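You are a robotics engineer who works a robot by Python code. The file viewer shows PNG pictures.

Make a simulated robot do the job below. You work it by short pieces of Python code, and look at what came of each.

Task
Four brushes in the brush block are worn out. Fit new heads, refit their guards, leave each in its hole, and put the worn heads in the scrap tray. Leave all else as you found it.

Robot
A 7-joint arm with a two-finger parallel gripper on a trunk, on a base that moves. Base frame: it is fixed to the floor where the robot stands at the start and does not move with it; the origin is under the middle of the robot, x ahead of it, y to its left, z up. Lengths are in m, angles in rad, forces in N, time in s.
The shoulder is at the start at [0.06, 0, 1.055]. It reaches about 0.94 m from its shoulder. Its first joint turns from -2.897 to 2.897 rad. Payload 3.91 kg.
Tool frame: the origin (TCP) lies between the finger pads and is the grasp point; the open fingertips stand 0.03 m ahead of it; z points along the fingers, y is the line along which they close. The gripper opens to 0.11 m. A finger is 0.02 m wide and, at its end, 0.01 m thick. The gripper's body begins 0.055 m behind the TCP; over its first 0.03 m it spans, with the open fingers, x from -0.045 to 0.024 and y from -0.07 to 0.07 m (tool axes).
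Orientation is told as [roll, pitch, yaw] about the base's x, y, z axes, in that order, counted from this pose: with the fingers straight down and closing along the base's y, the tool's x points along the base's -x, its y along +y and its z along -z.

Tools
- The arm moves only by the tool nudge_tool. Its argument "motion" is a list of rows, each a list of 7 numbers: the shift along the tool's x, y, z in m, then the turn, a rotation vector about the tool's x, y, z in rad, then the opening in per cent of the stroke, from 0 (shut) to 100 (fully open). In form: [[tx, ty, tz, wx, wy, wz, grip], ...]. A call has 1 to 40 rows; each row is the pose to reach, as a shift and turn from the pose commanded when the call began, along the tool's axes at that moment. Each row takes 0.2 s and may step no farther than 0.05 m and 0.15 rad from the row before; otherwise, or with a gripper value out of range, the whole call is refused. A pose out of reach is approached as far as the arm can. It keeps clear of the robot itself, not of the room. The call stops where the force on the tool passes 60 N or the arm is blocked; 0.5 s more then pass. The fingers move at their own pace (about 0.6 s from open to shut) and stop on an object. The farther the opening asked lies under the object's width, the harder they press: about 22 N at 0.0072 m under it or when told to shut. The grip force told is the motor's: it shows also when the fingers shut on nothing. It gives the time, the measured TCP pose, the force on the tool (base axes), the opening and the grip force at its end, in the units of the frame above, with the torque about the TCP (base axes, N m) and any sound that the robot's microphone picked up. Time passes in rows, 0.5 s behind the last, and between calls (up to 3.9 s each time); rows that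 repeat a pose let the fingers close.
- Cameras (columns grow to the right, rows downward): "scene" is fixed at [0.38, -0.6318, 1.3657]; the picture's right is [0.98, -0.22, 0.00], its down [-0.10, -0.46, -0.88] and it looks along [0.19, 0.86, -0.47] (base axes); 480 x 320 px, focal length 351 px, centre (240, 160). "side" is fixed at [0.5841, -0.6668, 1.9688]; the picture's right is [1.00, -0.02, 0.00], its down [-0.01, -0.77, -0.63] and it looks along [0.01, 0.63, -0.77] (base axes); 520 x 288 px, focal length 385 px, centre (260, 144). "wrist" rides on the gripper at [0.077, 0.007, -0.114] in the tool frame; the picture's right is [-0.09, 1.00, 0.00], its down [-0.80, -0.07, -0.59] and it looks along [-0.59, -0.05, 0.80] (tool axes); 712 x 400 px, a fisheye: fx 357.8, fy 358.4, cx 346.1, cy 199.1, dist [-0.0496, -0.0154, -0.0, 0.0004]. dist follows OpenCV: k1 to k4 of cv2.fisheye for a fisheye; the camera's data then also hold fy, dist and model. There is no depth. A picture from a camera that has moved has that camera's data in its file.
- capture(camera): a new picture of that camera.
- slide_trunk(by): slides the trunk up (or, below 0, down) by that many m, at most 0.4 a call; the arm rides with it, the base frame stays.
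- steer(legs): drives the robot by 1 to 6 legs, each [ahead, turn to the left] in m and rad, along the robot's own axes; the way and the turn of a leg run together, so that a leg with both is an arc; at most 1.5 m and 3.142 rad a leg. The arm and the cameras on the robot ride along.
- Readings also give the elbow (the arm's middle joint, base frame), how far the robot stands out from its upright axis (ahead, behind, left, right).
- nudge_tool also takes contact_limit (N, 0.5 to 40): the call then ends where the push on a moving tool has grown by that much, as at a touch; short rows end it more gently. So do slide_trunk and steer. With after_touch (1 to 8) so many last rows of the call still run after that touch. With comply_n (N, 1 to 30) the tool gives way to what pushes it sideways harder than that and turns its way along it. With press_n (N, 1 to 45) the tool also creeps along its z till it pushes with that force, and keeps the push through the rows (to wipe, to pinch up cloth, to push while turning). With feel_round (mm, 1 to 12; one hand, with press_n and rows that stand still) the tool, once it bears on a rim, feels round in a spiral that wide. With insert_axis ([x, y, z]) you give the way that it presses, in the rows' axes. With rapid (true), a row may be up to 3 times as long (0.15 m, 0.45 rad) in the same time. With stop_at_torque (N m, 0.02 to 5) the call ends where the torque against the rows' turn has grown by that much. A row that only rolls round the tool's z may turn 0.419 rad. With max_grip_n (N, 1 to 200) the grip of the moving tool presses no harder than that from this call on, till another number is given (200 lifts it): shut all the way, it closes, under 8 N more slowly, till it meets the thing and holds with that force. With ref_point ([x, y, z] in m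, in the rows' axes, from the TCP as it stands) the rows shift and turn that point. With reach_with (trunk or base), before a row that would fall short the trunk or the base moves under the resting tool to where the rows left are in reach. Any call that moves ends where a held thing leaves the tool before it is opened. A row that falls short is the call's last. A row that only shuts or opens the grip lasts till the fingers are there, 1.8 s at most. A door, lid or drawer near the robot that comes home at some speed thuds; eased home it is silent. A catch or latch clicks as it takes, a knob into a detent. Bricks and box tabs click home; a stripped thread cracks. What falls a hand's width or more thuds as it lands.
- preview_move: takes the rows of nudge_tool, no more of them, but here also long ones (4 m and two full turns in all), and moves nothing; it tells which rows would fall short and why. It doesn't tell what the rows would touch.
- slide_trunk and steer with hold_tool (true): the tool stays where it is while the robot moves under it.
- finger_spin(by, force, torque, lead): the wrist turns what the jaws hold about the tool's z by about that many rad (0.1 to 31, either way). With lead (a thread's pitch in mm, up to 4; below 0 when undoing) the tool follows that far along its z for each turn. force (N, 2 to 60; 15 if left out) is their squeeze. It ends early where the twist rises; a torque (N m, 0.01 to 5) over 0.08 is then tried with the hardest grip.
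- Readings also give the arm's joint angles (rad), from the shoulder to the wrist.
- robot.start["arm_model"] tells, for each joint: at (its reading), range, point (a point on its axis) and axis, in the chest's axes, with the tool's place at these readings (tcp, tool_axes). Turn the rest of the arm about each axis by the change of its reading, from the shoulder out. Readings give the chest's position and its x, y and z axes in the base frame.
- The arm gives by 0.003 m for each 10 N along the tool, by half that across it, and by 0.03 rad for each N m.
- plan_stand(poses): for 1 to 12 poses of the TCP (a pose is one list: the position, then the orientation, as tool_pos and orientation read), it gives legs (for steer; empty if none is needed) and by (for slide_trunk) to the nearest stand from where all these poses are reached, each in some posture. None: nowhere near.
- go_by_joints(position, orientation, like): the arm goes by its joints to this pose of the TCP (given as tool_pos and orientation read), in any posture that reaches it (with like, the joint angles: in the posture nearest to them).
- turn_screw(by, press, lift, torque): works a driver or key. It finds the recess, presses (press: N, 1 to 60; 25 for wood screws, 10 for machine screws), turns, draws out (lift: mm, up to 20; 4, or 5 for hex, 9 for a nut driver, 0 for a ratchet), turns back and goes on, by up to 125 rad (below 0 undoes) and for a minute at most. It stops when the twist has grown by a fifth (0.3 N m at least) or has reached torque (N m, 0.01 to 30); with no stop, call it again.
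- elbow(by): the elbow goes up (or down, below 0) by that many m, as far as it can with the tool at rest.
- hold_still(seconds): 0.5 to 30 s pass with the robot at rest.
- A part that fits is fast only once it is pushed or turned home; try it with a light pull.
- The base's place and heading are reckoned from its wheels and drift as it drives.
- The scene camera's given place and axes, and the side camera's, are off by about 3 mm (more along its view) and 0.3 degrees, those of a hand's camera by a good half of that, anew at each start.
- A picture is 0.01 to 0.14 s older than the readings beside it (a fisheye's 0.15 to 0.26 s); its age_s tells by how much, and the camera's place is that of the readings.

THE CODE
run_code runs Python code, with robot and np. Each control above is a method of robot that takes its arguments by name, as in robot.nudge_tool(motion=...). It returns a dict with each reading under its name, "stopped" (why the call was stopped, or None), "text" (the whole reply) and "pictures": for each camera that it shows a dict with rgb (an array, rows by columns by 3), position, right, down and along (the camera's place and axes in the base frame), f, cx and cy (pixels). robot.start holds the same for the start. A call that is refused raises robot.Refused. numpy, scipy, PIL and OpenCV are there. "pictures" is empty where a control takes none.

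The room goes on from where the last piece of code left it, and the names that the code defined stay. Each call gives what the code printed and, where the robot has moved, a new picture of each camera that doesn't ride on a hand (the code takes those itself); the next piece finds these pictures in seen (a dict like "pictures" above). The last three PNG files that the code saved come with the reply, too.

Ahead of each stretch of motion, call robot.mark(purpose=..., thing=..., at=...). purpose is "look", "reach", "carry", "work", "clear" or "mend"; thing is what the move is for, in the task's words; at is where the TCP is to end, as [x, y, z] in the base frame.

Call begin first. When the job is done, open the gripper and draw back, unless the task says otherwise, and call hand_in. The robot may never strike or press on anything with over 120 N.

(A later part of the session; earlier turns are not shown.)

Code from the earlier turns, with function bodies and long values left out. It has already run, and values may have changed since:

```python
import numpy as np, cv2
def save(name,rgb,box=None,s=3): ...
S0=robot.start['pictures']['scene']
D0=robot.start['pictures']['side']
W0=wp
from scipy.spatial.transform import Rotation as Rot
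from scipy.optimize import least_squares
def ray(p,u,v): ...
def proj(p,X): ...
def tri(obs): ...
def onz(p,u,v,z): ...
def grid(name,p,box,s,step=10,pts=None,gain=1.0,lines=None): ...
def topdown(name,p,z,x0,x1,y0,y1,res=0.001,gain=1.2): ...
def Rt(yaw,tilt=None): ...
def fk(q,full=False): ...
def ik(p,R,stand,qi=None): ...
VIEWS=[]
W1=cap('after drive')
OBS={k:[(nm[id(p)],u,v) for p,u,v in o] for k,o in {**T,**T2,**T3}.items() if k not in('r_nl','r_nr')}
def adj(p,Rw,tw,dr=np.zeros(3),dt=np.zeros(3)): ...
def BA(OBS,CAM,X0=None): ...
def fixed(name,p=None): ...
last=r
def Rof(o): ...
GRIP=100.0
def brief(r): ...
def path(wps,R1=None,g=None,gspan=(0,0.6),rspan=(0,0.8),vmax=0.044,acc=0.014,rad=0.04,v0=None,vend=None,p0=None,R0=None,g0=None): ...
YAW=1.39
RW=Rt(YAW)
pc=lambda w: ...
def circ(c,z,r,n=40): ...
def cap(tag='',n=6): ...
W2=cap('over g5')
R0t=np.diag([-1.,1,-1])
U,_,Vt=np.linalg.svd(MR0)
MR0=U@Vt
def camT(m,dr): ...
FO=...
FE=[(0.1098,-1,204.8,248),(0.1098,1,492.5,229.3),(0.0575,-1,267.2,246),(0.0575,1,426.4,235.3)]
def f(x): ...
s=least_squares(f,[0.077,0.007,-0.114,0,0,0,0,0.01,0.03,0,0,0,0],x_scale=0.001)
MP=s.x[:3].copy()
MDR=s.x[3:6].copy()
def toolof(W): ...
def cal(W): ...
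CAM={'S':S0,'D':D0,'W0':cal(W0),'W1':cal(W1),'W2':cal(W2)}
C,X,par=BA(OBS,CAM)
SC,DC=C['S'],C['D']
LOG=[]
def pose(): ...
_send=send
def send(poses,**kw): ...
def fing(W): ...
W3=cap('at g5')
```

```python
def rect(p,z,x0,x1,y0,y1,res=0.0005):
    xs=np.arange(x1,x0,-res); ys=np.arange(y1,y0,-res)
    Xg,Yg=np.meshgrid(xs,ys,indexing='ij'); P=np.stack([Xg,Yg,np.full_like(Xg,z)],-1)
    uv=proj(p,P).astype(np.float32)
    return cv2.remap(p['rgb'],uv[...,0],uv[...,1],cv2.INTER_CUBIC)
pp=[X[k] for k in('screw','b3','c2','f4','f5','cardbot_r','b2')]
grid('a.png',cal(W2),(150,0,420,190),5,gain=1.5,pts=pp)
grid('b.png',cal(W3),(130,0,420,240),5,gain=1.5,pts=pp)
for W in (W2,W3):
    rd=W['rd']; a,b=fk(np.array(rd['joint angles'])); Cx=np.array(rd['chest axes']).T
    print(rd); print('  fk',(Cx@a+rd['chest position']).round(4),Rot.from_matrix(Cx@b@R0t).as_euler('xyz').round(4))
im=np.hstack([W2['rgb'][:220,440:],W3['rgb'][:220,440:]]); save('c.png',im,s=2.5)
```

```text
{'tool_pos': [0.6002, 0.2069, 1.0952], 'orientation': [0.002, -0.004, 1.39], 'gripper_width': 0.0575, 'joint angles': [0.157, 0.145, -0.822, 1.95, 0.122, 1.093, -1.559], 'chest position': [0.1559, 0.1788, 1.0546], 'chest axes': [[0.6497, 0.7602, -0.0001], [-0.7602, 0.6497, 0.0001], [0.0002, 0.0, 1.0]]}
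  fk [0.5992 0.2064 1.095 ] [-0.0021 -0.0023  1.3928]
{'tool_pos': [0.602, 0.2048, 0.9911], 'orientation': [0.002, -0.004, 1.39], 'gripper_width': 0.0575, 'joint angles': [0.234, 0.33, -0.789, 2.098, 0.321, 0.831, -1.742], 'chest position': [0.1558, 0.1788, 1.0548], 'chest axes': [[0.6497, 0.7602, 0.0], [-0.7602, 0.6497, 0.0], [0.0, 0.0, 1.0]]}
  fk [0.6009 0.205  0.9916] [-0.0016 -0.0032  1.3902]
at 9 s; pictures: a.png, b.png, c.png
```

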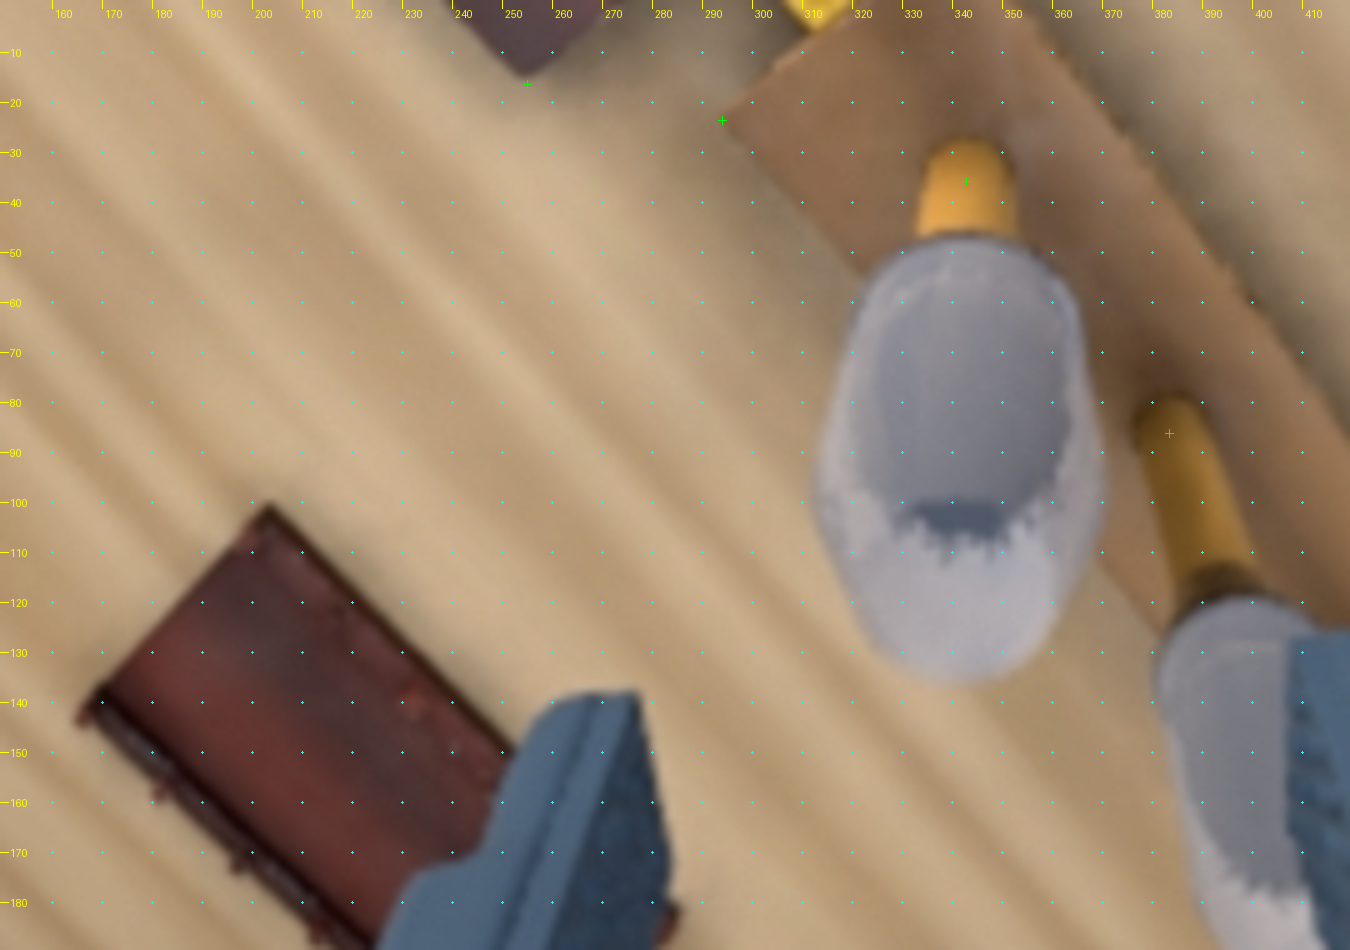

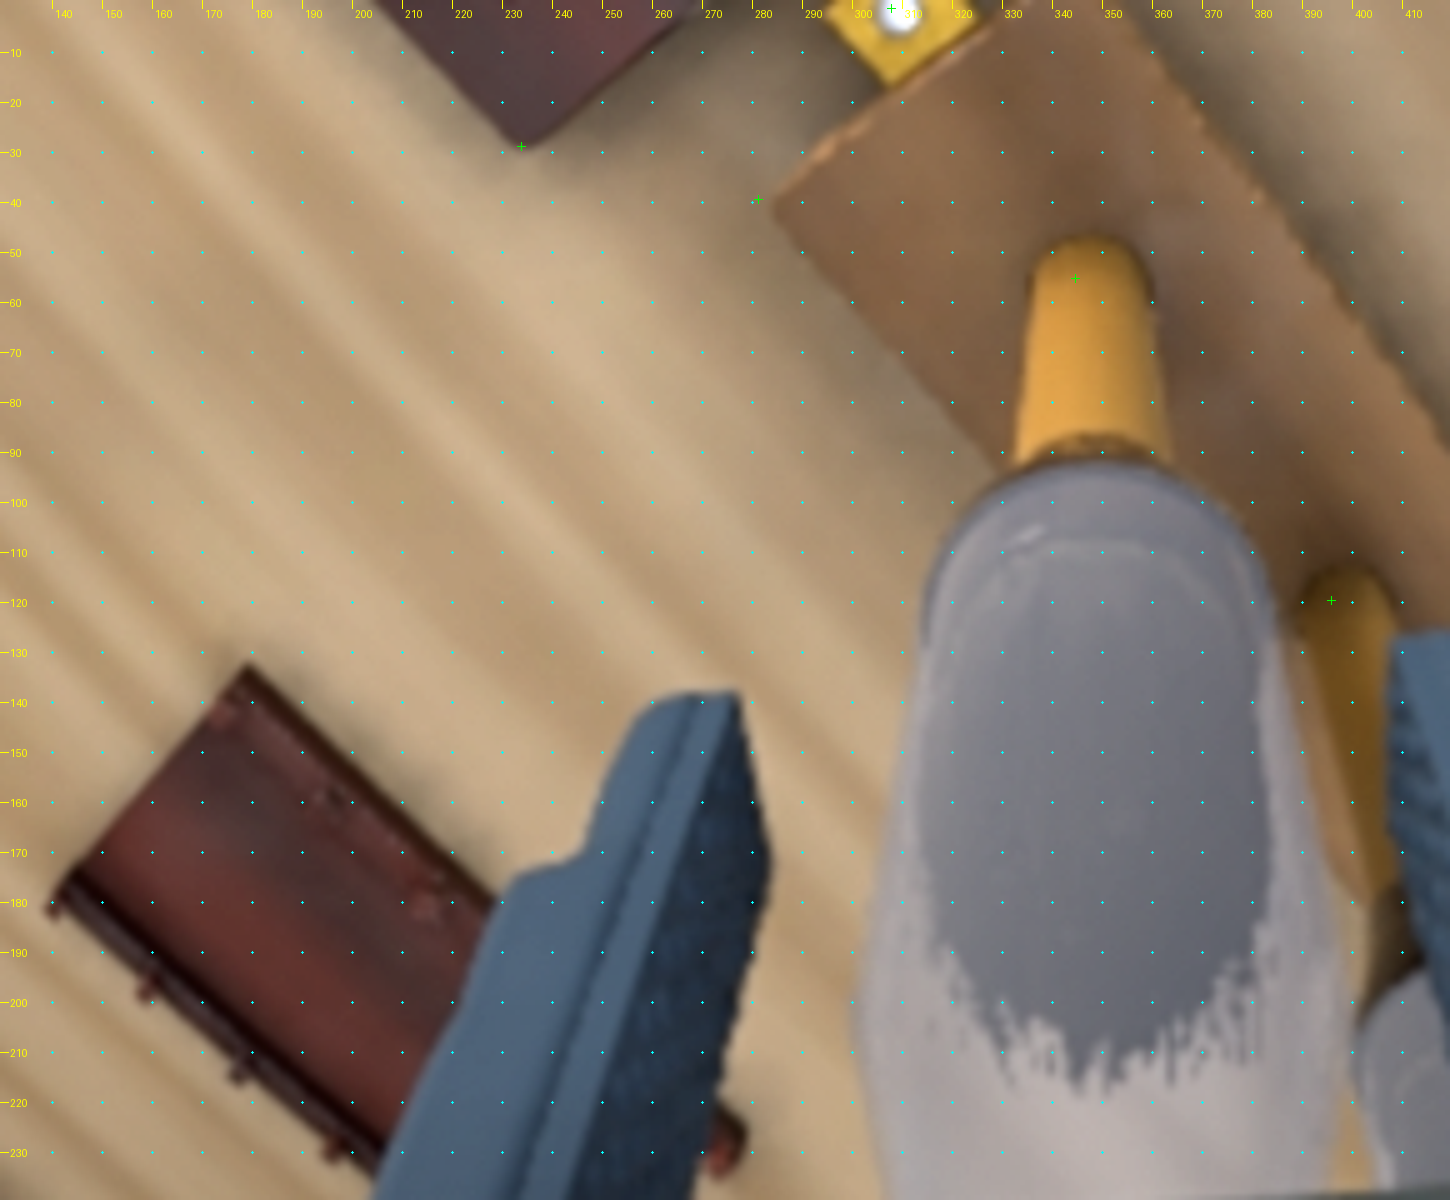

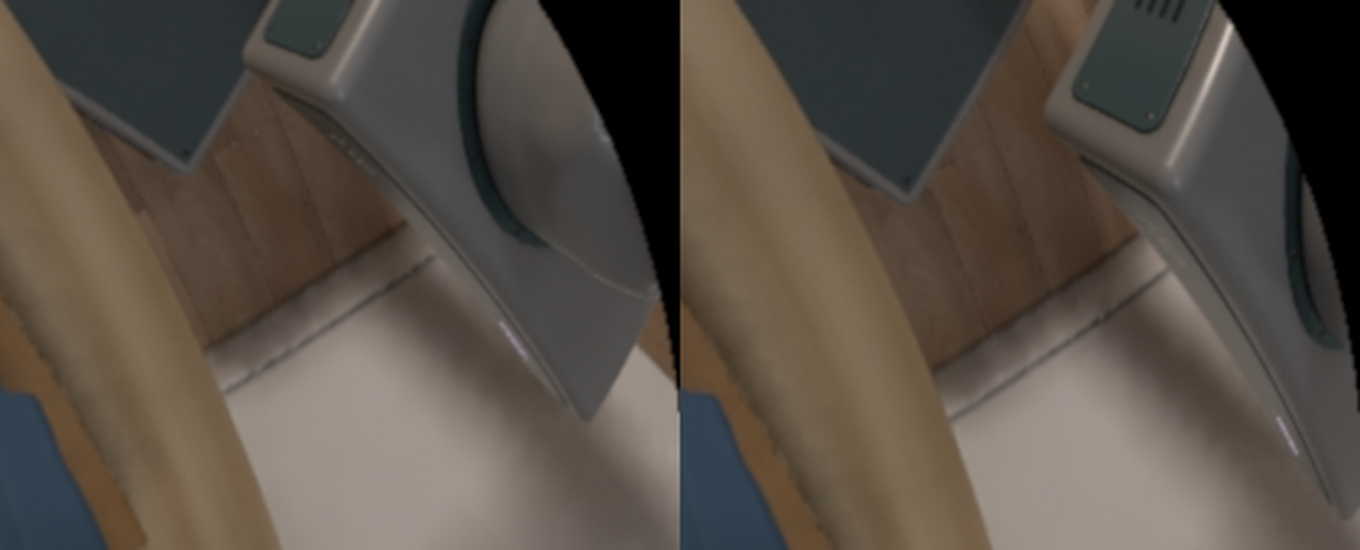

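```python
W3b=cap('at g5 again')
def shift(a,b,box):
    A=cv2.cvtColor(a['rgb'][box[1]:box[3],box[0]:box[2]],cv2.COLOR_RGB2GRAY).astype(np.float32)
    Bm=cv2.cvtColor(b['rgb'][box[1]:box[3],box[0]:box[2]],cv2.COLOR_RGB2GRAY).astype(np.float32)
    M=np.eye(2,3,dtype=np.float32)
    cc,M=cv2.findTransformECC(A,Bm,M,cv2.MOTION_TRANSLATION,(3,100,1e-6),None,3); return M[:,2].round(2),round(cc,4)
print(W3b['position'],W3['position'],shift(W3,W3b,(200,0,400,120)),shift(W3,W3b,(130,120,200,200)))
print(shift(VIEWS[1],W2,(200,0,400,120)))
for W in(W1,W2,W3):
    rd=W['rd']; a,b=fk(np.array(rd['joint angles'])) if 'rd' in W else None
```

```text
[0.5806 0.1304 1.107 ] [0.5806 0.1304 1.107 ] (array([-0.  , -0.01], dtype=float32), 0.9999) (array([ 0.01, -0.  ], dtype=float32), 1.0)
(array([0.01, 0.01], dtype=float32), 0.9998)
Traceback (most recent call last):
  File "code20", line 11, in <module>
    rd=W['rd']; a,b=fk(np.array(rd['joint angles'])) if 'rd' in W else None
       ~^^^^^^
KeyError: 'rd'
at 9 s; pictures: none, as the robot has not moved
```

```python
CT=camT(MP,MDR)   # camera in tool frame
def on_plane(u,v,axis,val):
    o,d=ray(CT,u,v); return o+d*(val-o[axis])/d[axis]
print(on_plane(349.3,200,0,0).round(4),on_plane(348.5,122,0,0).round(4),on_plane(347.7,57,0,0).round(4))
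p,R=pose()
dy=on_plane(349.3,200,0,0)[1]
tgt=p+R@np.array([-0.0012,dy,0])
send([(tgt,RW,GRIP),(tgt,RW,0),(tgt,RW,0)])
W4=cap('g5 gripped'); grid('a.png',cal(W4),(240,30,450,260),5,gain=1.5)
```

```text
[ 0.      0.0022 -0.0084] [0.     0.0025 0.0616] [0.     0.0031 0.2127]
t 9.9 pos [0.5999, 0.2054, 0.9924] ori [0.005, 0.006, 1.393] F [-0.2, 0.4, 0.7] T [-0.02, -0.01, 0.01] w 0.0363 gf 21.8 stop None
    mean force: [-0.19, -0.03, -0.25] | joints allow a turn about the tool's z of: [5.585, -1.396]
    camtool [0.5998 0.2071 0.994 ] [0.0049 0.0022 1.3895] aim [0.5996 0.2068 0.9933] err mm [0.2 0.3 0.7]
at 10 s; pictures: scene, side, a.png
```

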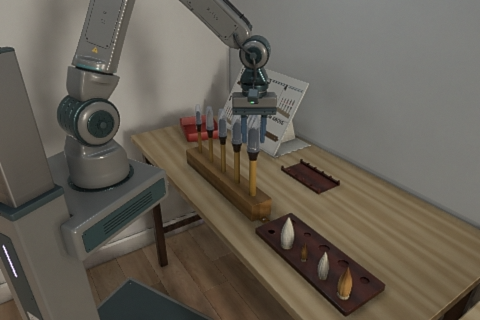

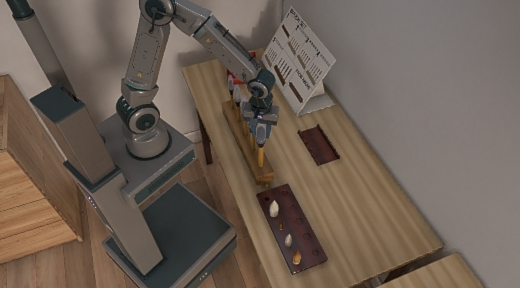

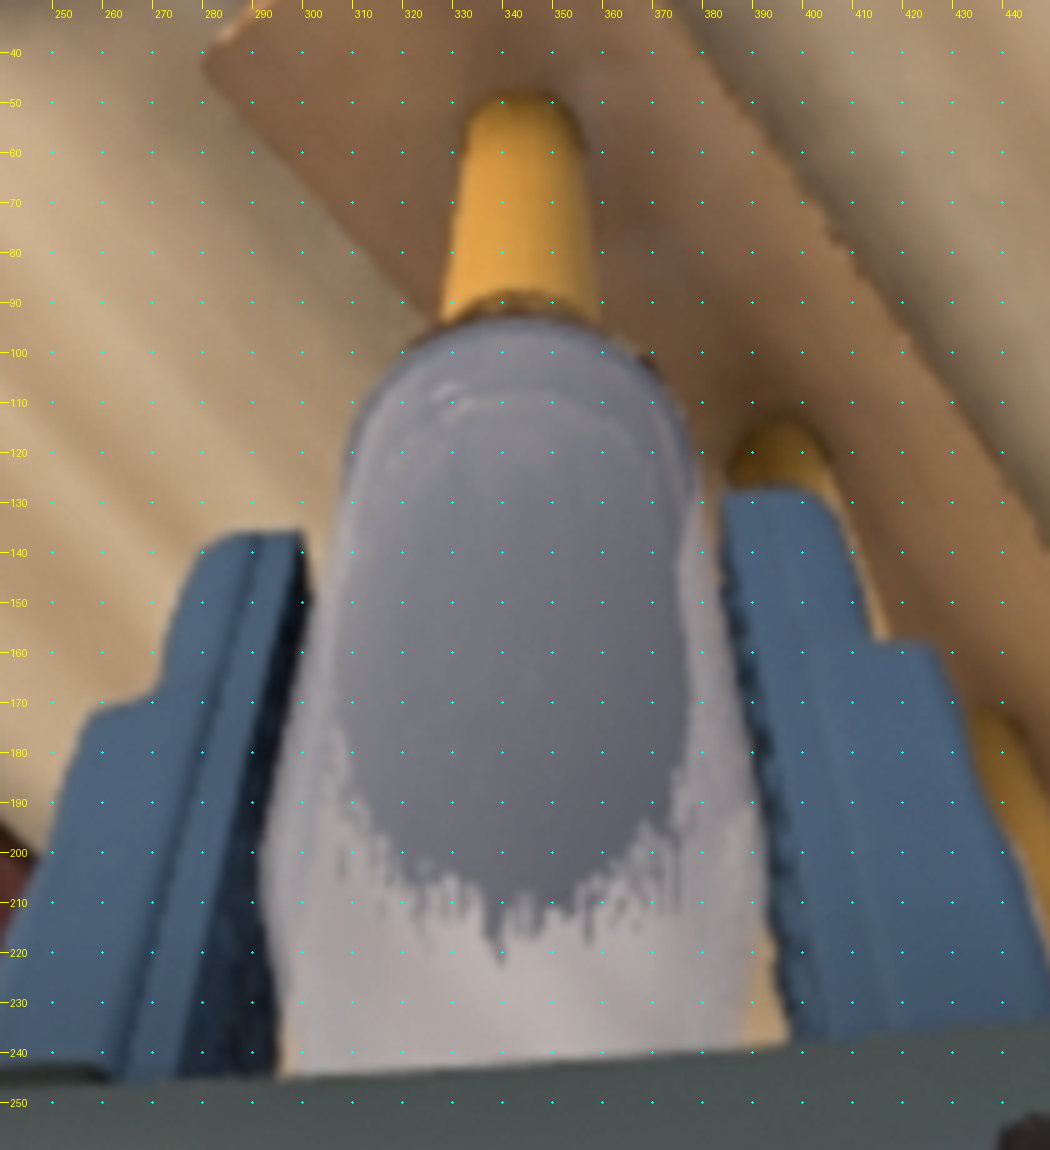

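```python
CMD=[tgt.copy(),Rot.from_euler('xyz',[0.004,0.004,YAW]).as_matrix()@R0t]
def send(poses,**kw):
    global last,GRIP,CMD
    p0,R0=CMD; rows=[]
    for p,R,g in poses:
        rows.append([*map(float,R0.T@(np.array(p)-p0)),*map(float,Rot.from_matrix(R0.T@R).as_rotvec()),float(g)])
    last=robot.nudge_tool(motion=rows,**kw); GRIP=poses[-1][2]; brief(last)
    p,R=meas()
    if last['stopped'] or 'press_n' in kw or 'comply_n' in kw: CMD=[p.copy(),poses[-1][1]]
    else: CMD=[np.array(poses[-1][0],float),poses[-1][1]]
    print('    meas',p.round(4),Rot.from_matrix(R@R0t).as_euler('xyz').round(4),'aim',np.round(poses[-1][0],4),'err mm',((p-poses[-1][0])*1000).round(1))
    return last
def meas():
    p,R=toolof(robot.capture(camera='wrist')['pictures']['wrist'])
    return p,R
def pose(): return CMD[0].copy(),CMD[1].copy()
Z=np.array([0,0,1.])
REF={'g5':CMD[0].copy()}
robot.mark(purpose='work',thing='guard of the largest worn brush',at=list(CMD[0]+Z*0.014))
p0=CMD[0].copy(); Rc=CMD[1]
send([(p0+Z*d,Rc,0) for d in(0.002,0.005,0.008,0.011,0.014)])
W5=cap('g5 pulled'); grid('a.png',cal(W5),(240,30,450,260),5,gain=1.5)
def fx(name,box,s,n=4,gain=1.4,cam='scene',**kw):
    q=dict(SC if cam=='scene' else DC); q['rgb']=np.mean([robot.capture(camera=cam)['pictures'][cam]['rgb'] for _ in range(n)],0).astype(np.uint8)
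    grid(name,q,box,s,gain=gain,**kw); return q
fx('b.png',(190,80,290,230),8)
```

```text
t 11.3 pos [0.5988, 0.2061, 1.0065] ori [0.003, 0.006, 1.393] F [0.1, -0.2, -1.1] T [-0.05, -0.05, -0.04] w 0.0363 gf 22.2 stop None
    joints allow a turn about the tool's z of: [5.585, -1.396]
    meas [0.5993 0.2076 1.0069] [0.0021 0.0049 1.3899] aim [0.5996 0.2068 1.0073] err mm [-0.3  0.7 -0.4]
at 11 s; pictures: scene, side, a.png, b.png
```

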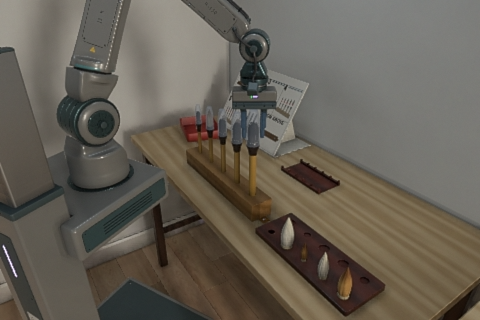

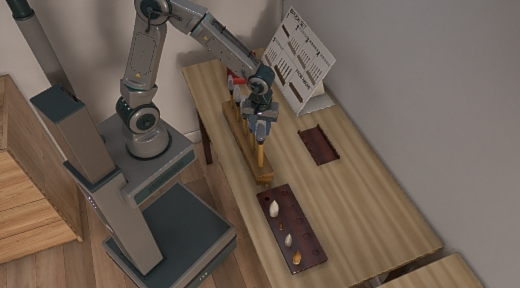

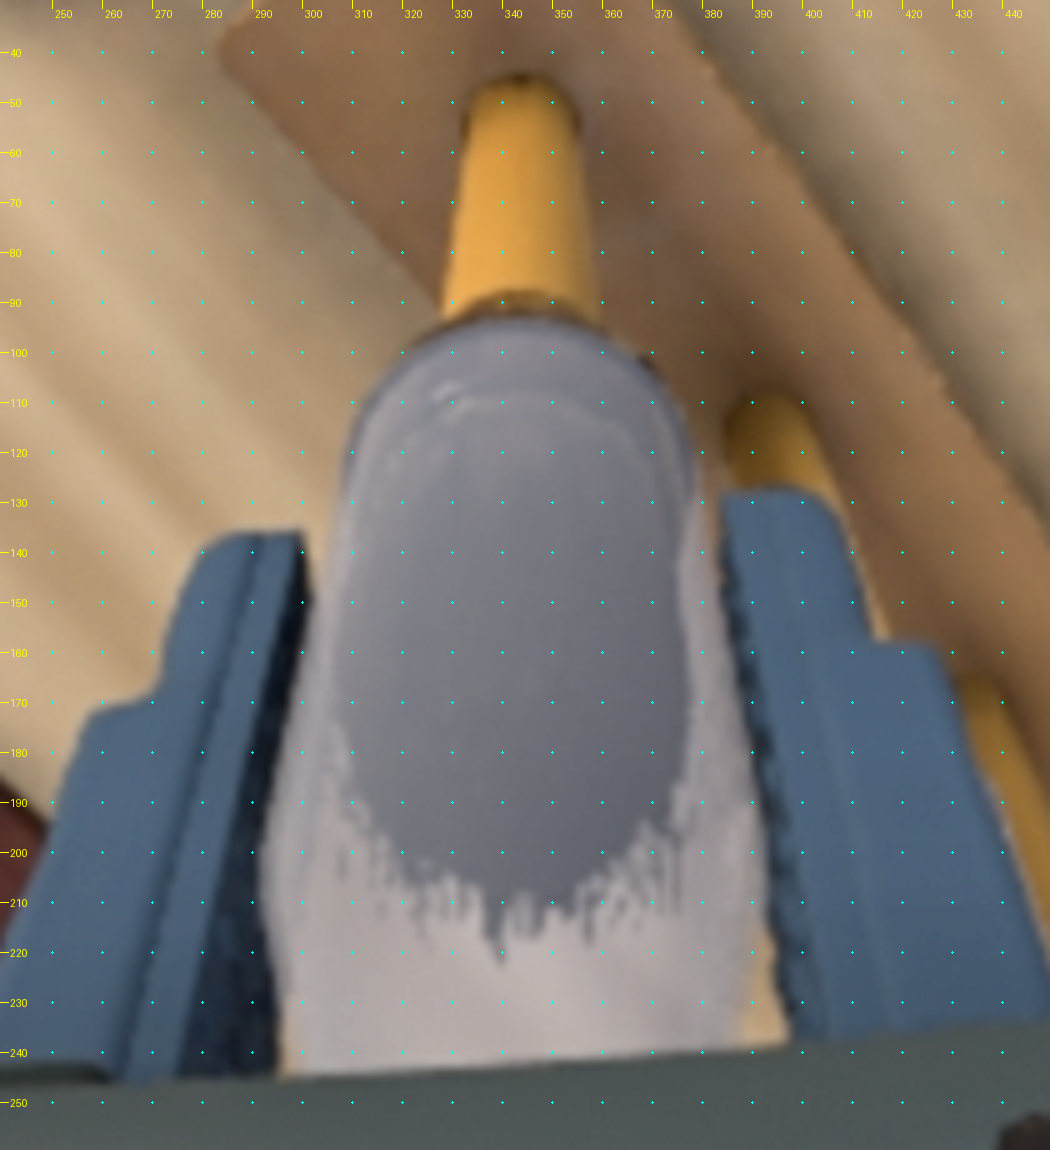

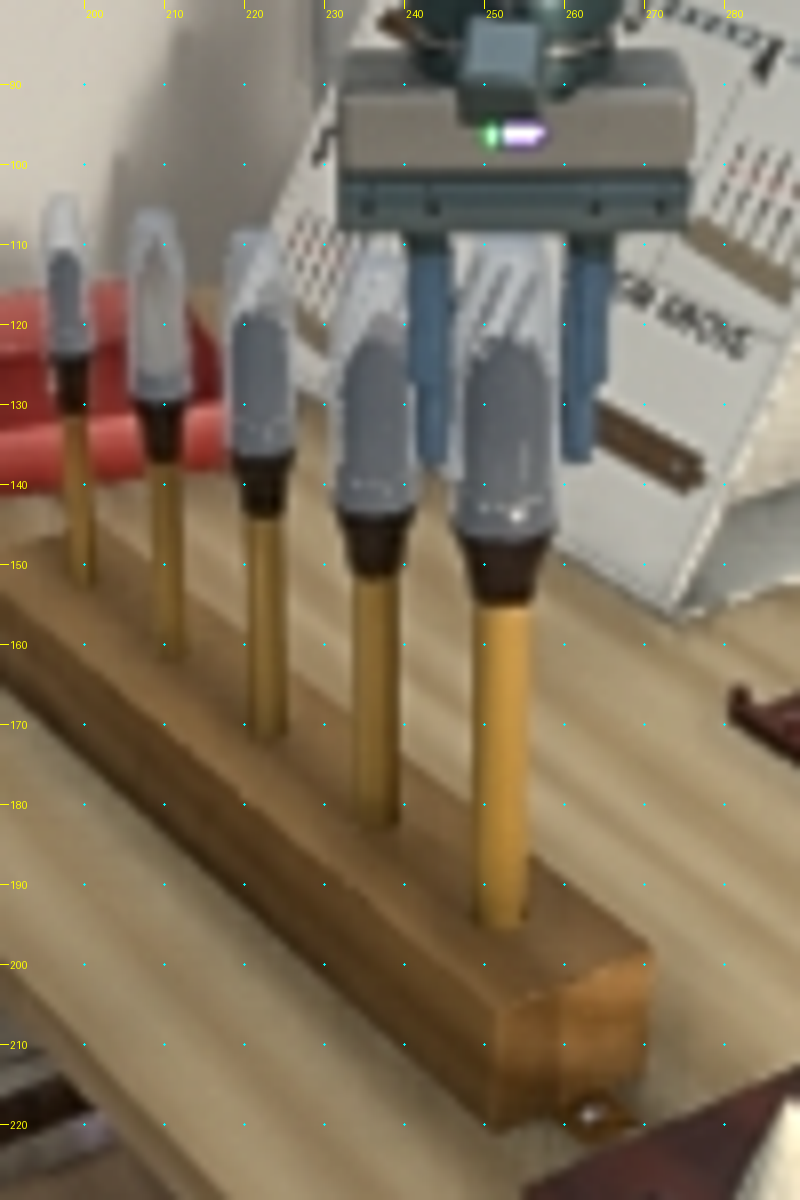

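```python
robot.mark(purpose='mend',thing='largest worn brush, back down in its hole',at=list(REF['g5']))
p0=CMD[0].copy(); Rc=CMD[1]
r=send([(p0-Z*d,Rc,0) for d in(0.004,0.008,0.011,0.013,0.0145,0.016)],contact_limit=3)
print(r['text'])
W6=cap('g5 back'); print(shift(W4,W6,(200,0,300,100)),shift(W4,W6,(315,85,375,230)))
fx('b.png',(190,80,290,230),8)
```

```text
t 12.7 pos [0.5999, 0.2061, 0.9919] ori [0.005, 0.006, 1.393] F [0.1, 0.3, 1.4] T [0.0, 0.01, -0.03] w 0.0363 gf 22.4 stop None
    joints allow a turn about the tool's z of: [5.585, -1.396]
    meas [0.599  0.2072 0.992 ] [0.0068 0.0059 1.39  ] aim [0.5996 0.2068 0.9913] err mm [-0.5  0.3  0.7]
clock: 12.7
tool_pos: [0.5999, 0.2061, 0.9919]
orientation: [0.005, 0.006, 1.393]
wrist_force: [0.1, 0.3, 1.4]
ft_torque: [0.0, 0.01, -0.03]
gripper_width: 0.0363
grasp_force: 22.4
joint angles: [0.23, 0.33, -0.784, 2.098, 0.307, 0.836, -1.726]
elbow: [0.3311, 0.291, 1.404]
joints allow a turn about the tool's z of: [5.585, -1.396]
trunk travel left (down, up): [-0.5, 0.11]
robot x, y, heading: [0.1552, 0.1814, 0.869]
stands out: [0.363, 0.258, 0.267, 0.38]
chest position: [0.1557, 0.1788, 1.0548]
chest axes: [[0.6496, 0.7602, 0.0], [-0.7602, 0.6496, 0.0], [0.0, 0.0, 1.0]]
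(array([ 0.3 , -0.32], dtype=float32), 0.9911) (array([-0.01,  0.  ], dtype=float32), 0.9995)
at 13 s; pictures: scene, side, b.png
```

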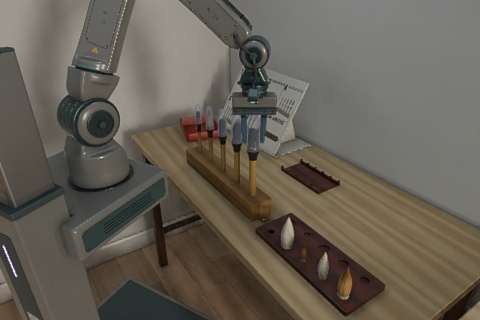

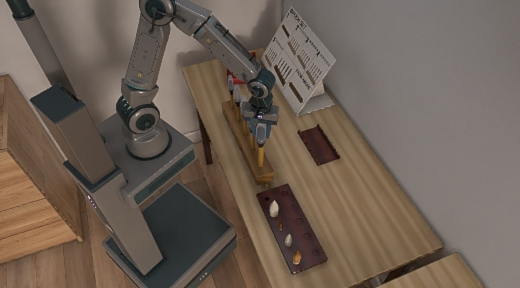

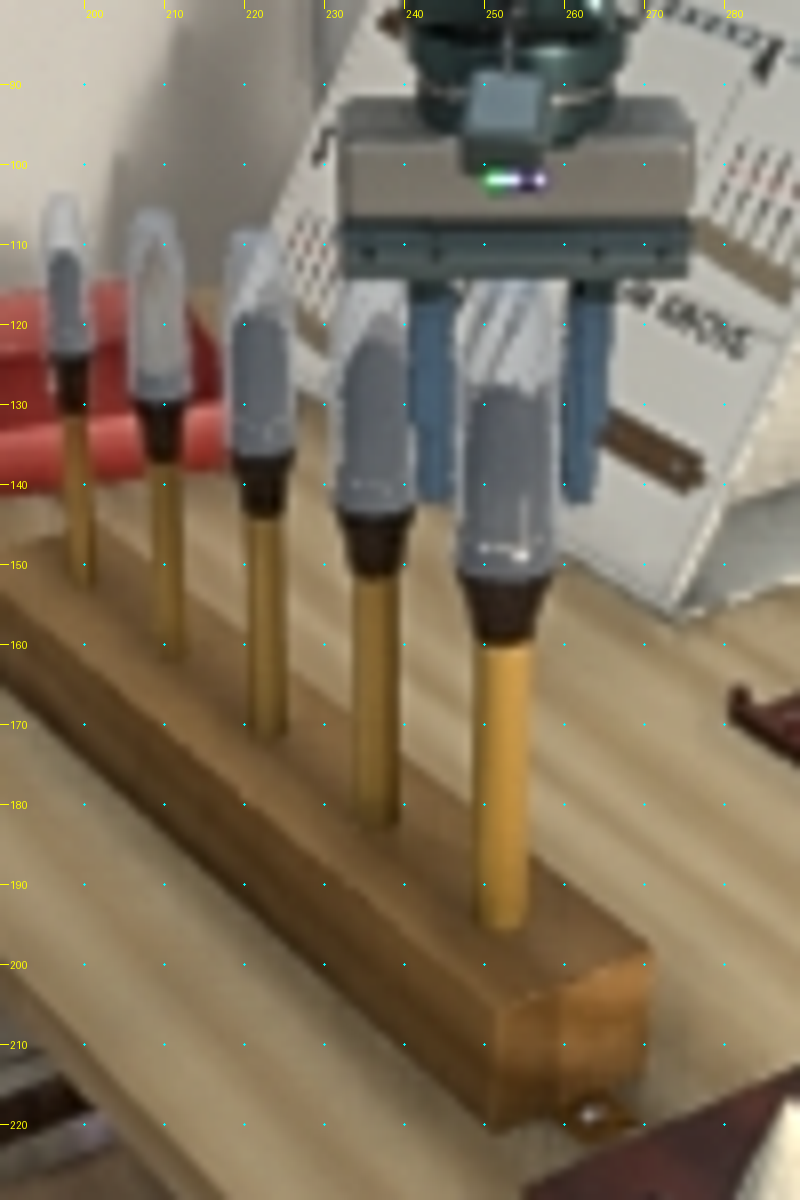

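```python
p0=CMD[0].copy(); Rc=CMD[1]
r=send([(p0-Z*d,Rc,0) for d in(0.0015,0.003,0.003,0.003)])
W7=cap('pressed'); print(shift(W6,W7,(200,0,300,100)),shift(W6,W7,(315,85,375,230)))
robot.mark(purpose='work',thing='guard of the largest worn brush',at=list(REF['g5']+Z*0.002))
p0=CMD[0].copy()
r=send([(p0+Z*d,Rc,0) for d in(0.003,0.005,0.0065,0.0065,0.0065)])
W8=cap('light pull'); print(shift(W6,W8,(200,0,300,100)),shift(W6,W8,(315,85,375,230)))
```

```text
t 13.6 pos [0.6002, 0.2058, 0.9918] ori [0.003, 0.006, 1.393] F [-0.5, 1.2, 10.9] T [0.0, 0.07, 0.0] w 0.0363 gf 22.6 stop None
    mean force: [-0.04, 0.31, 11.05] | joints allow a turn about the tool's z of: [5.585, -1.396]
    meas [0.5993 0.2069 0.9918] [0.006  0.0054 1.3902] aim [0.5996 0.2068 0.9883] err mm [-0.2  0.1  3.6]
(array([-0.2 ,  0.08], dtype=float32), 0.9957) (array([0.06, 0.04], dtype=float32), 0.9942)
t 14.7 pos [0.6003, 0.2075, 0.9939] ori [0.005, 0.006, 1.393] F [1.6, 0.5, -0.1] T [-0.01, 0.0, 0.0] w 0.0363 gf 22.4 stop None
    mean force: [-0.73, 0.06, 0.12] | joints allow a turn about the tool's z of: [5.585, -1.396] | heard: pop
    meas [0.6008 0.2075 0.9951] [0.0062 0.0053 1.3891] aim [0.5996 0.2068 0.9948] err mm [1.2 0.7 0.3]
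(array([ 0.77, -0.7 ], dtype=float32), 0.999) (array([ 1. , -1.7], dtype=float32), 0.9058)
at 15 s; pictures: scene, side
```

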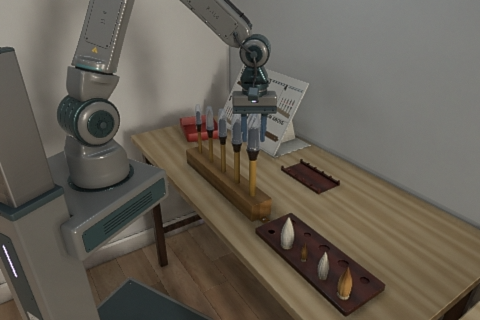

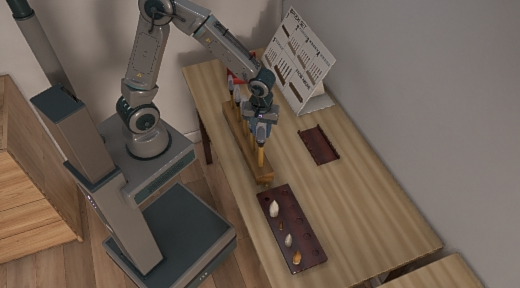

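```python
def side(name,Ws,box,s=4,gain=1.5):
    ims=[np.clip(W['rgb'][box[1]:box[3],box[0]:box[2]]*gain,0,255).astype(np.uint8) for W in Ws]
    save(name,np.hstack(ims),s=s)
side('a.png',[W4,W7,W8],(290,30,400,240),4.5)
fx('b.png',(220,100,290,210),10)
```

```text
at 15 s; pictures: a.png, b.png
```

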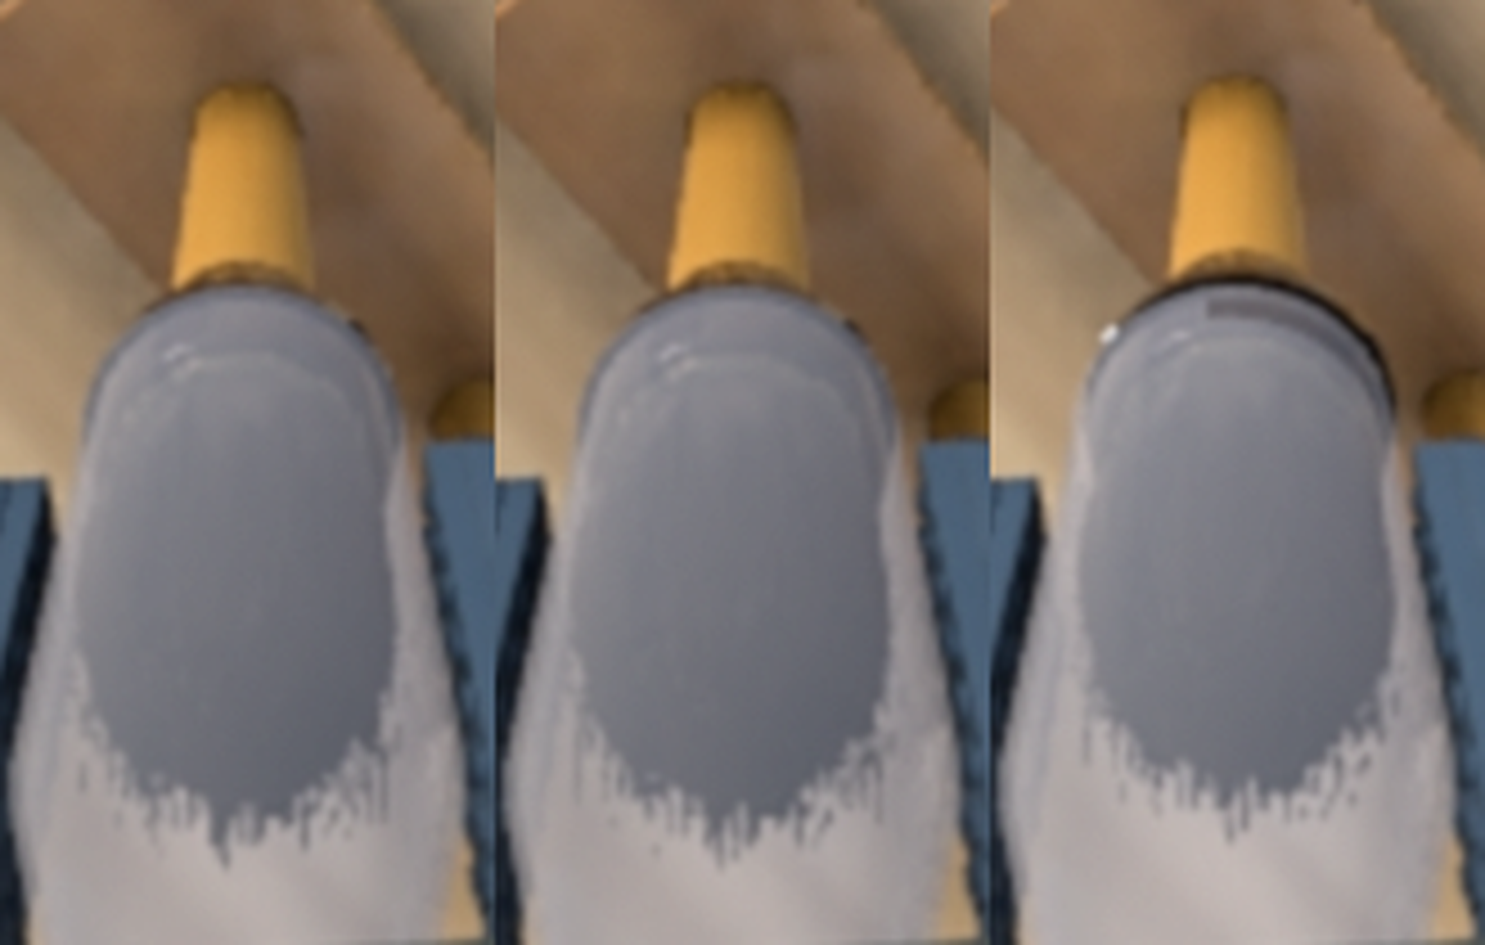

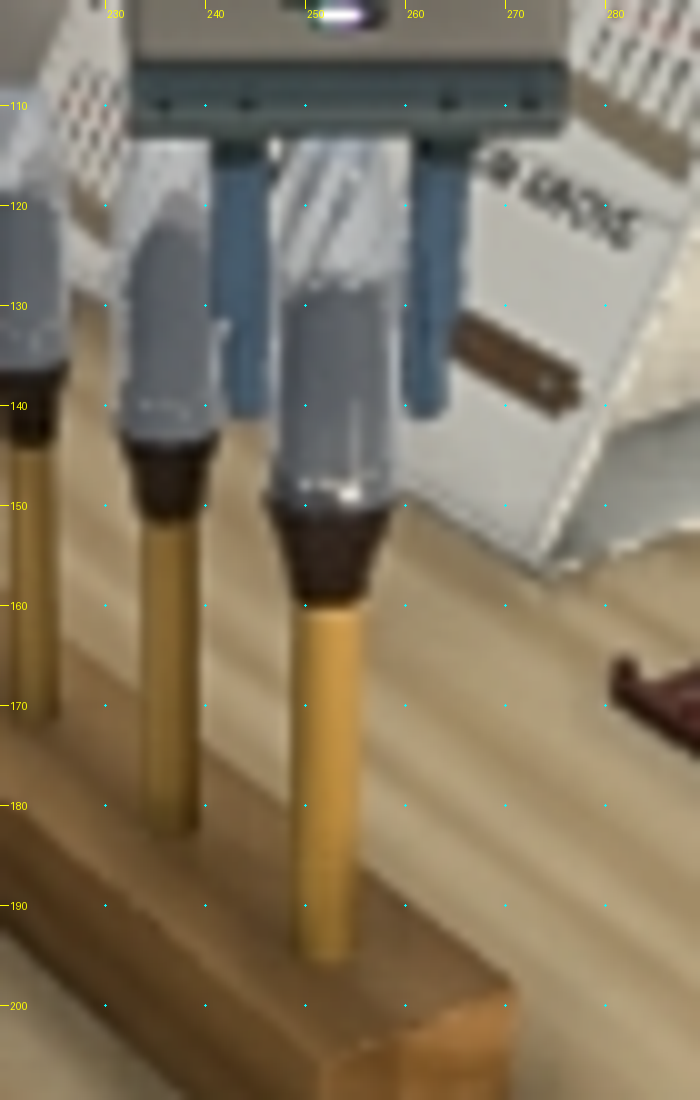

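```python
RW=CMD[1].copy()
RV=Rot.from_euler('xyz',[0.0,0.0,YAW]).as_matrix()@R0t
P1=np.array([0.742,0.21])
robot.mark(purpose='carry',thing='guard of the largest worn brush',at=[*P1,0.796])
p0=CMD[0].copy()
rows=path([[p0[0],p0[1],1.115],[*P1,1.10],[*P1,0.812]],RV,rspan=(0.3,0.8),rad=[0.035,0.09],v0=0.008)
for q in rows: print(q[0].round(3),end=' ')
send(rows)
W9=cap('g5 over park'); save('w.png',W9['rgb'],s=2)
```

```text
[0.6   0.207 1.003] [0.6   0.207 1.024] [0.6   0.207 1.059] [0.604 0.207 1.101] [0.644 0.208 1.11 ] [0.686 0.209 1.105] [0.722 0.21  1.083] [0.739 0.21  1.044] [0.742 0.21  1.001] [0.742 0.21  0.959] [0.742 0.21  0.916] [0.742 0.21  0.873] [0.742 0.21  0.839] [0.742 0.21  0.819] [0.742 0.21  0.812] t 18.2 pos [0.7408, 0.2086, 0.811] ori [0.005, 0.006, 1.393] F [0.7, 0.6, -0.1] T [0.03, -0.04, 0.0] w 0.0363 gf 22.0 stop None
    joints allow a turn about the tool's z of: [5.236, -2.269]
    meas [0.7411 0.2096 0.8121] [0.0066 0.004  1.3894] aim [0.742 0.21  0.812] err mm [-0.9 -0.4  0.1]
at 18 s; pictures: scene, side, w.png
```

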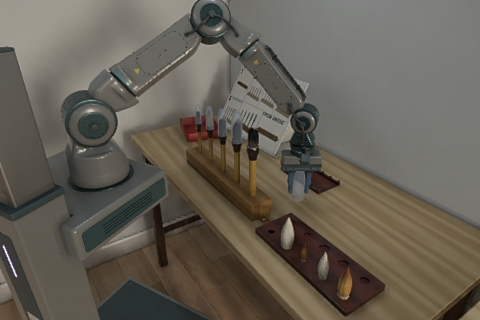

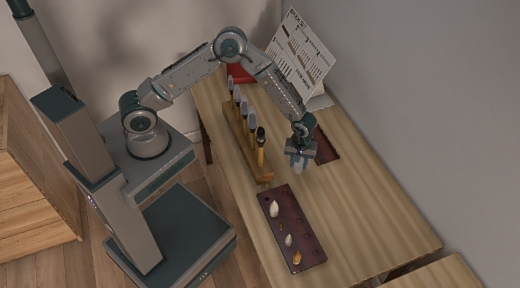

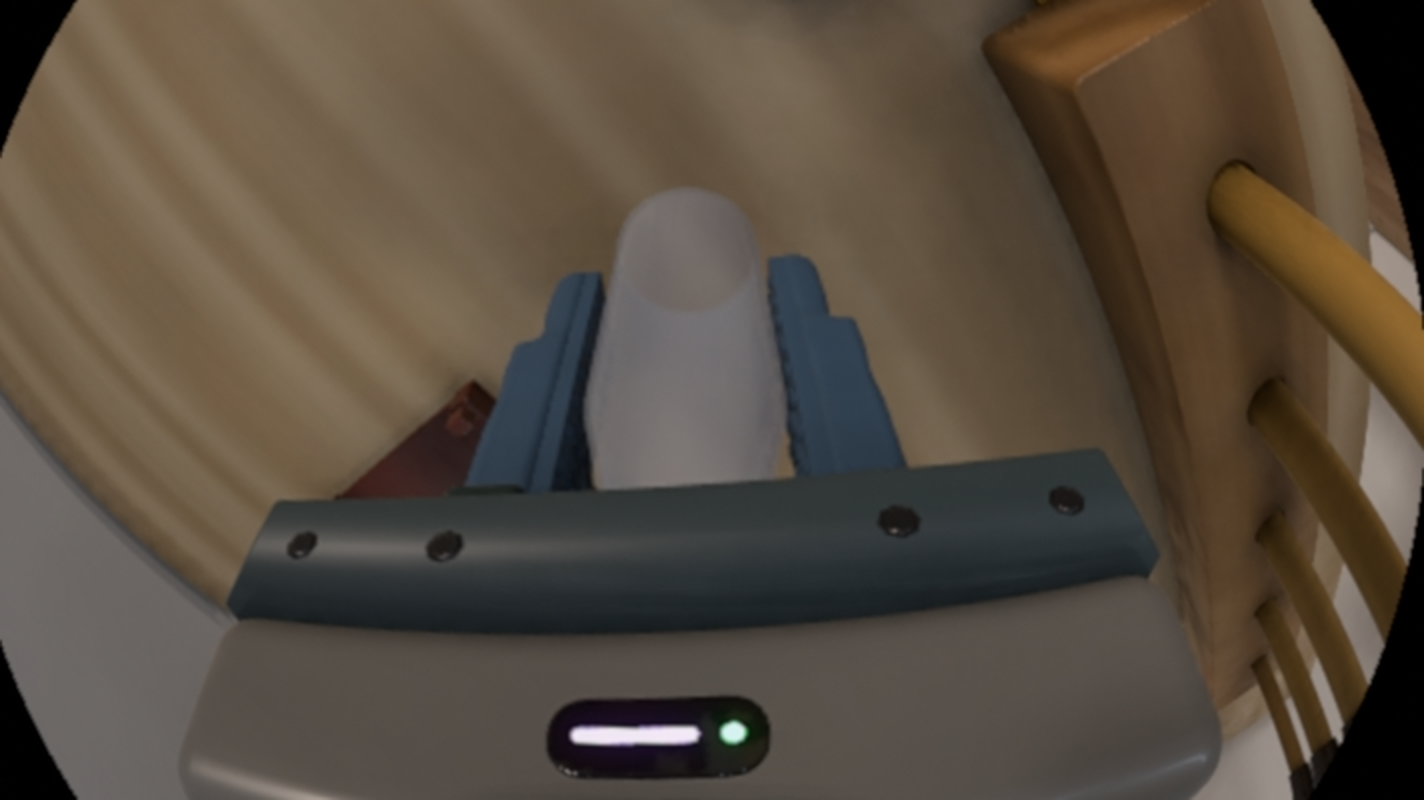

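```python
p0=CMD[0].copy(); Rc=CMD[1]
r=send([(p0-Z*d,Rc,0) for d in(0.005,0.010,0.014,0.017,0.020,0.023)],contact_limit=2.5)
W10=cap('g5 on table'); grid('a.png',cal(W10),(270,70,420,250),6,gain=1.6)
```

```text
t 20.0 pos [0.742, 0.209, 0.7912] ori [0.005, 0.006, 1.393] F [-0.6, 0.1, -0.2] T [-0.03, 0.02, -0.01] w 0.0363 gf 21.7 stop stopped in row 6: the force on the tool changed by as much as was asked; the commanded pose now lies on the row's line, as far along as the tool got
    joints allow a turn about the tool's z of: [5.236, -2.269] | stopped in row 6: the force on the tool changed by as much as was asked; the commanded pose now lies on the row's line, as far along as the tool got
    meas [0.7411 0.2087 0.7919] [0.004  0.004  1.3884] aim [0.742 0.21  0.789] err mm [-0.9 -1.3  2.9]
at 20 s; pictures: scene, side, a.png
```

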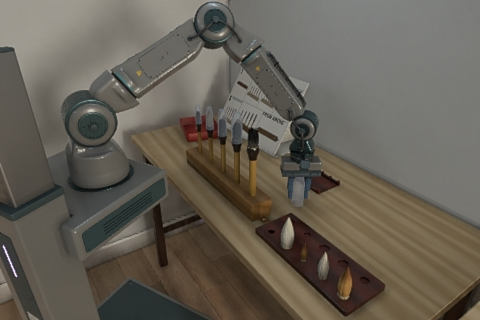

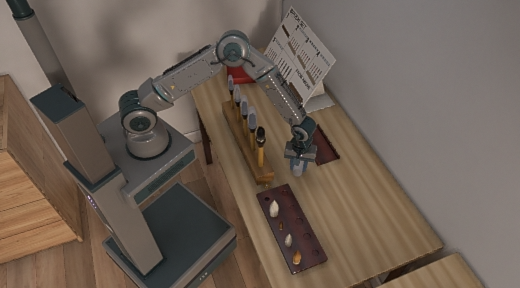

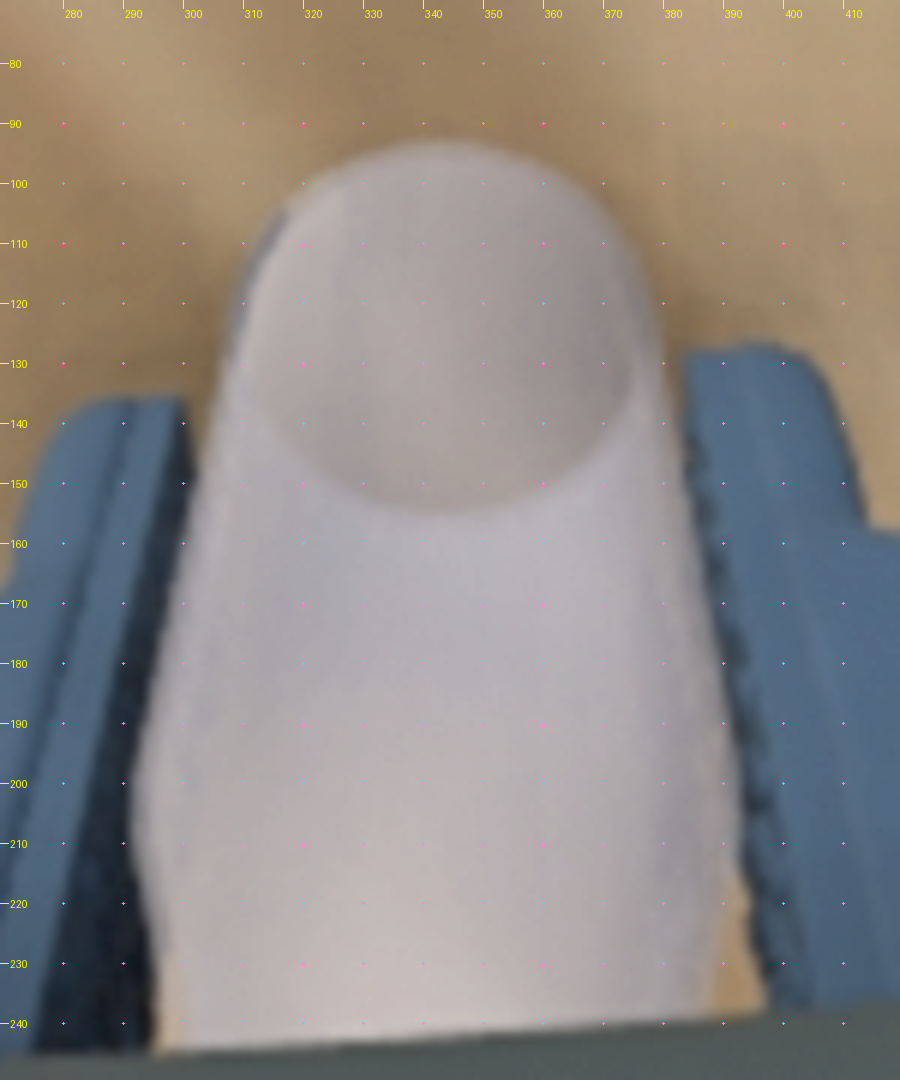

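```python
CMD=[np.array([0.742,0.21,0.7915]),RV]; REF['park5']=CMD[0].copy()
def send(poses,**kw):
    global last,GRIP,CMD
    p0,R0=CMD; rows=[]
    for p,R,g in poses:
        rows.append([*map(float,R0.T@(np.array(p)-p0)),*map(float,Rot.from_matrix(R0.T@R).as_rotvec()),float(g)])
    last=robot.nudge_tool(motion=rows,**kw); GRIP=poses[-1][2]; brief(last)
    p,R=meas(); pm=(p+np.array(last['tool_pos'])+[0,0,0.0007])/2
    if last['stopped'] or 'press_n' in kw or 'comply_n' in kw:
        a=p0; b=np.array(poses[-1][0],float); d=b-a
        if 'feel_round' in kw or 'comply_n' in kw: CMD=[pm.copy(),poses[-1][1]]
        elif np.linalg.norm(d[:2])<1e-6: CMD=[np.array([b[0],b[1],pm[2]]),poses[-1][1]]
        else: CMD=[pm.copy(),poses[-1][1]]
    else: CMD=[np.array(poses[-1][0],float),poses[-1][1]]
    print('    meas',pm.round(4),Rot.from_matrix(R@R0t).as_euler('xyz').round(4),'aim',np.round(poses[-1][0],4),'err mm',((pm-poses[-1][0])*1000).round(1))
    return last
def brief(r):
    print('t',r['clock'],'F',r['wrist_force'],'T',r['ft_torque'],'w',r['gripper_width'],'gf',r['grasp_force'])
    ex=[l for l in r['text'].split('\n') if not any(l.startswith(k) for k in('clock','tool_pos','orientation','wrist_force','ft_torque','gripper_width','grasp_force','joint','elbow','trunk','robot x','stands out','chest'))]
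    if ex: print('   ',' | '.join(ex))
def fitcirc(uv,r=None,z=None,cam=None,x0=(0,0,0.06,0.015)):
    "circle normal to the z axis of cam's frame through image points"
    cam=cam or CT; uv=np.array(uv,float)
    def f(x):
        rr=x[3] if r is None else r; zz=x[2] if z is None else z; out=[]
        for u,v in uv:
            o,d=ray(cam,u,v); P=o+d*(zz-o[2])/d[2]; out.append(np.hypot(P[0]-x[0],P[1]-x[1])-rr)
        return np.r_[np.array(out)*1000,1e-3*(x[2]-x0[2]),1e-3*(x[3]-x0[3])]
    s=least_squares(f,x0,x_scale=0.001); x=s.x.copy()
    if r is not None: x[3]=r
    if z is not None: x[2]=z
    return x,s.fun[:-2].round(2)
print(fitcirc([(343,92.7),(320,101),(311,112),(365,100),(374,111),(342,155.9),(320,148),(365,147.5),(311,138)],r=0.0187))
q=fx('a.png',(236,112,268,168),20,n=8,gain=1.8,step=5)
def zat(cam,xy,u,v):
    o,d=ray(cam,u,v); t=((np.array(xy)-o[:2])@d[:2])/(d[:2]@d[:2]); return o[2]+t*d[2]
print([(v,round(zat(SC,(0.600,0.207),252.5,v),4)) for v in range(125,165,5)])
```

```text
(array([-0.00159166, -0.00083509,  0.06127065,  0.0187    ]), array([ 0.15, -0.23, -0.18,  0.18,  0.  ,  0.22, -0.01, -0.35,  0.2 ]))
[(125, np.float64(1.0045)), (130, np.float64(0.9902)), (135, np.float64(0.9757)), (140, np.float64(0.9609)), (145, np.float64(0.946)), (150, np.float64(0.9308)), (155, np.float64(0.9154)), (160, np.float64(0.8997))]
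at 20 s; pictures: a.png
```

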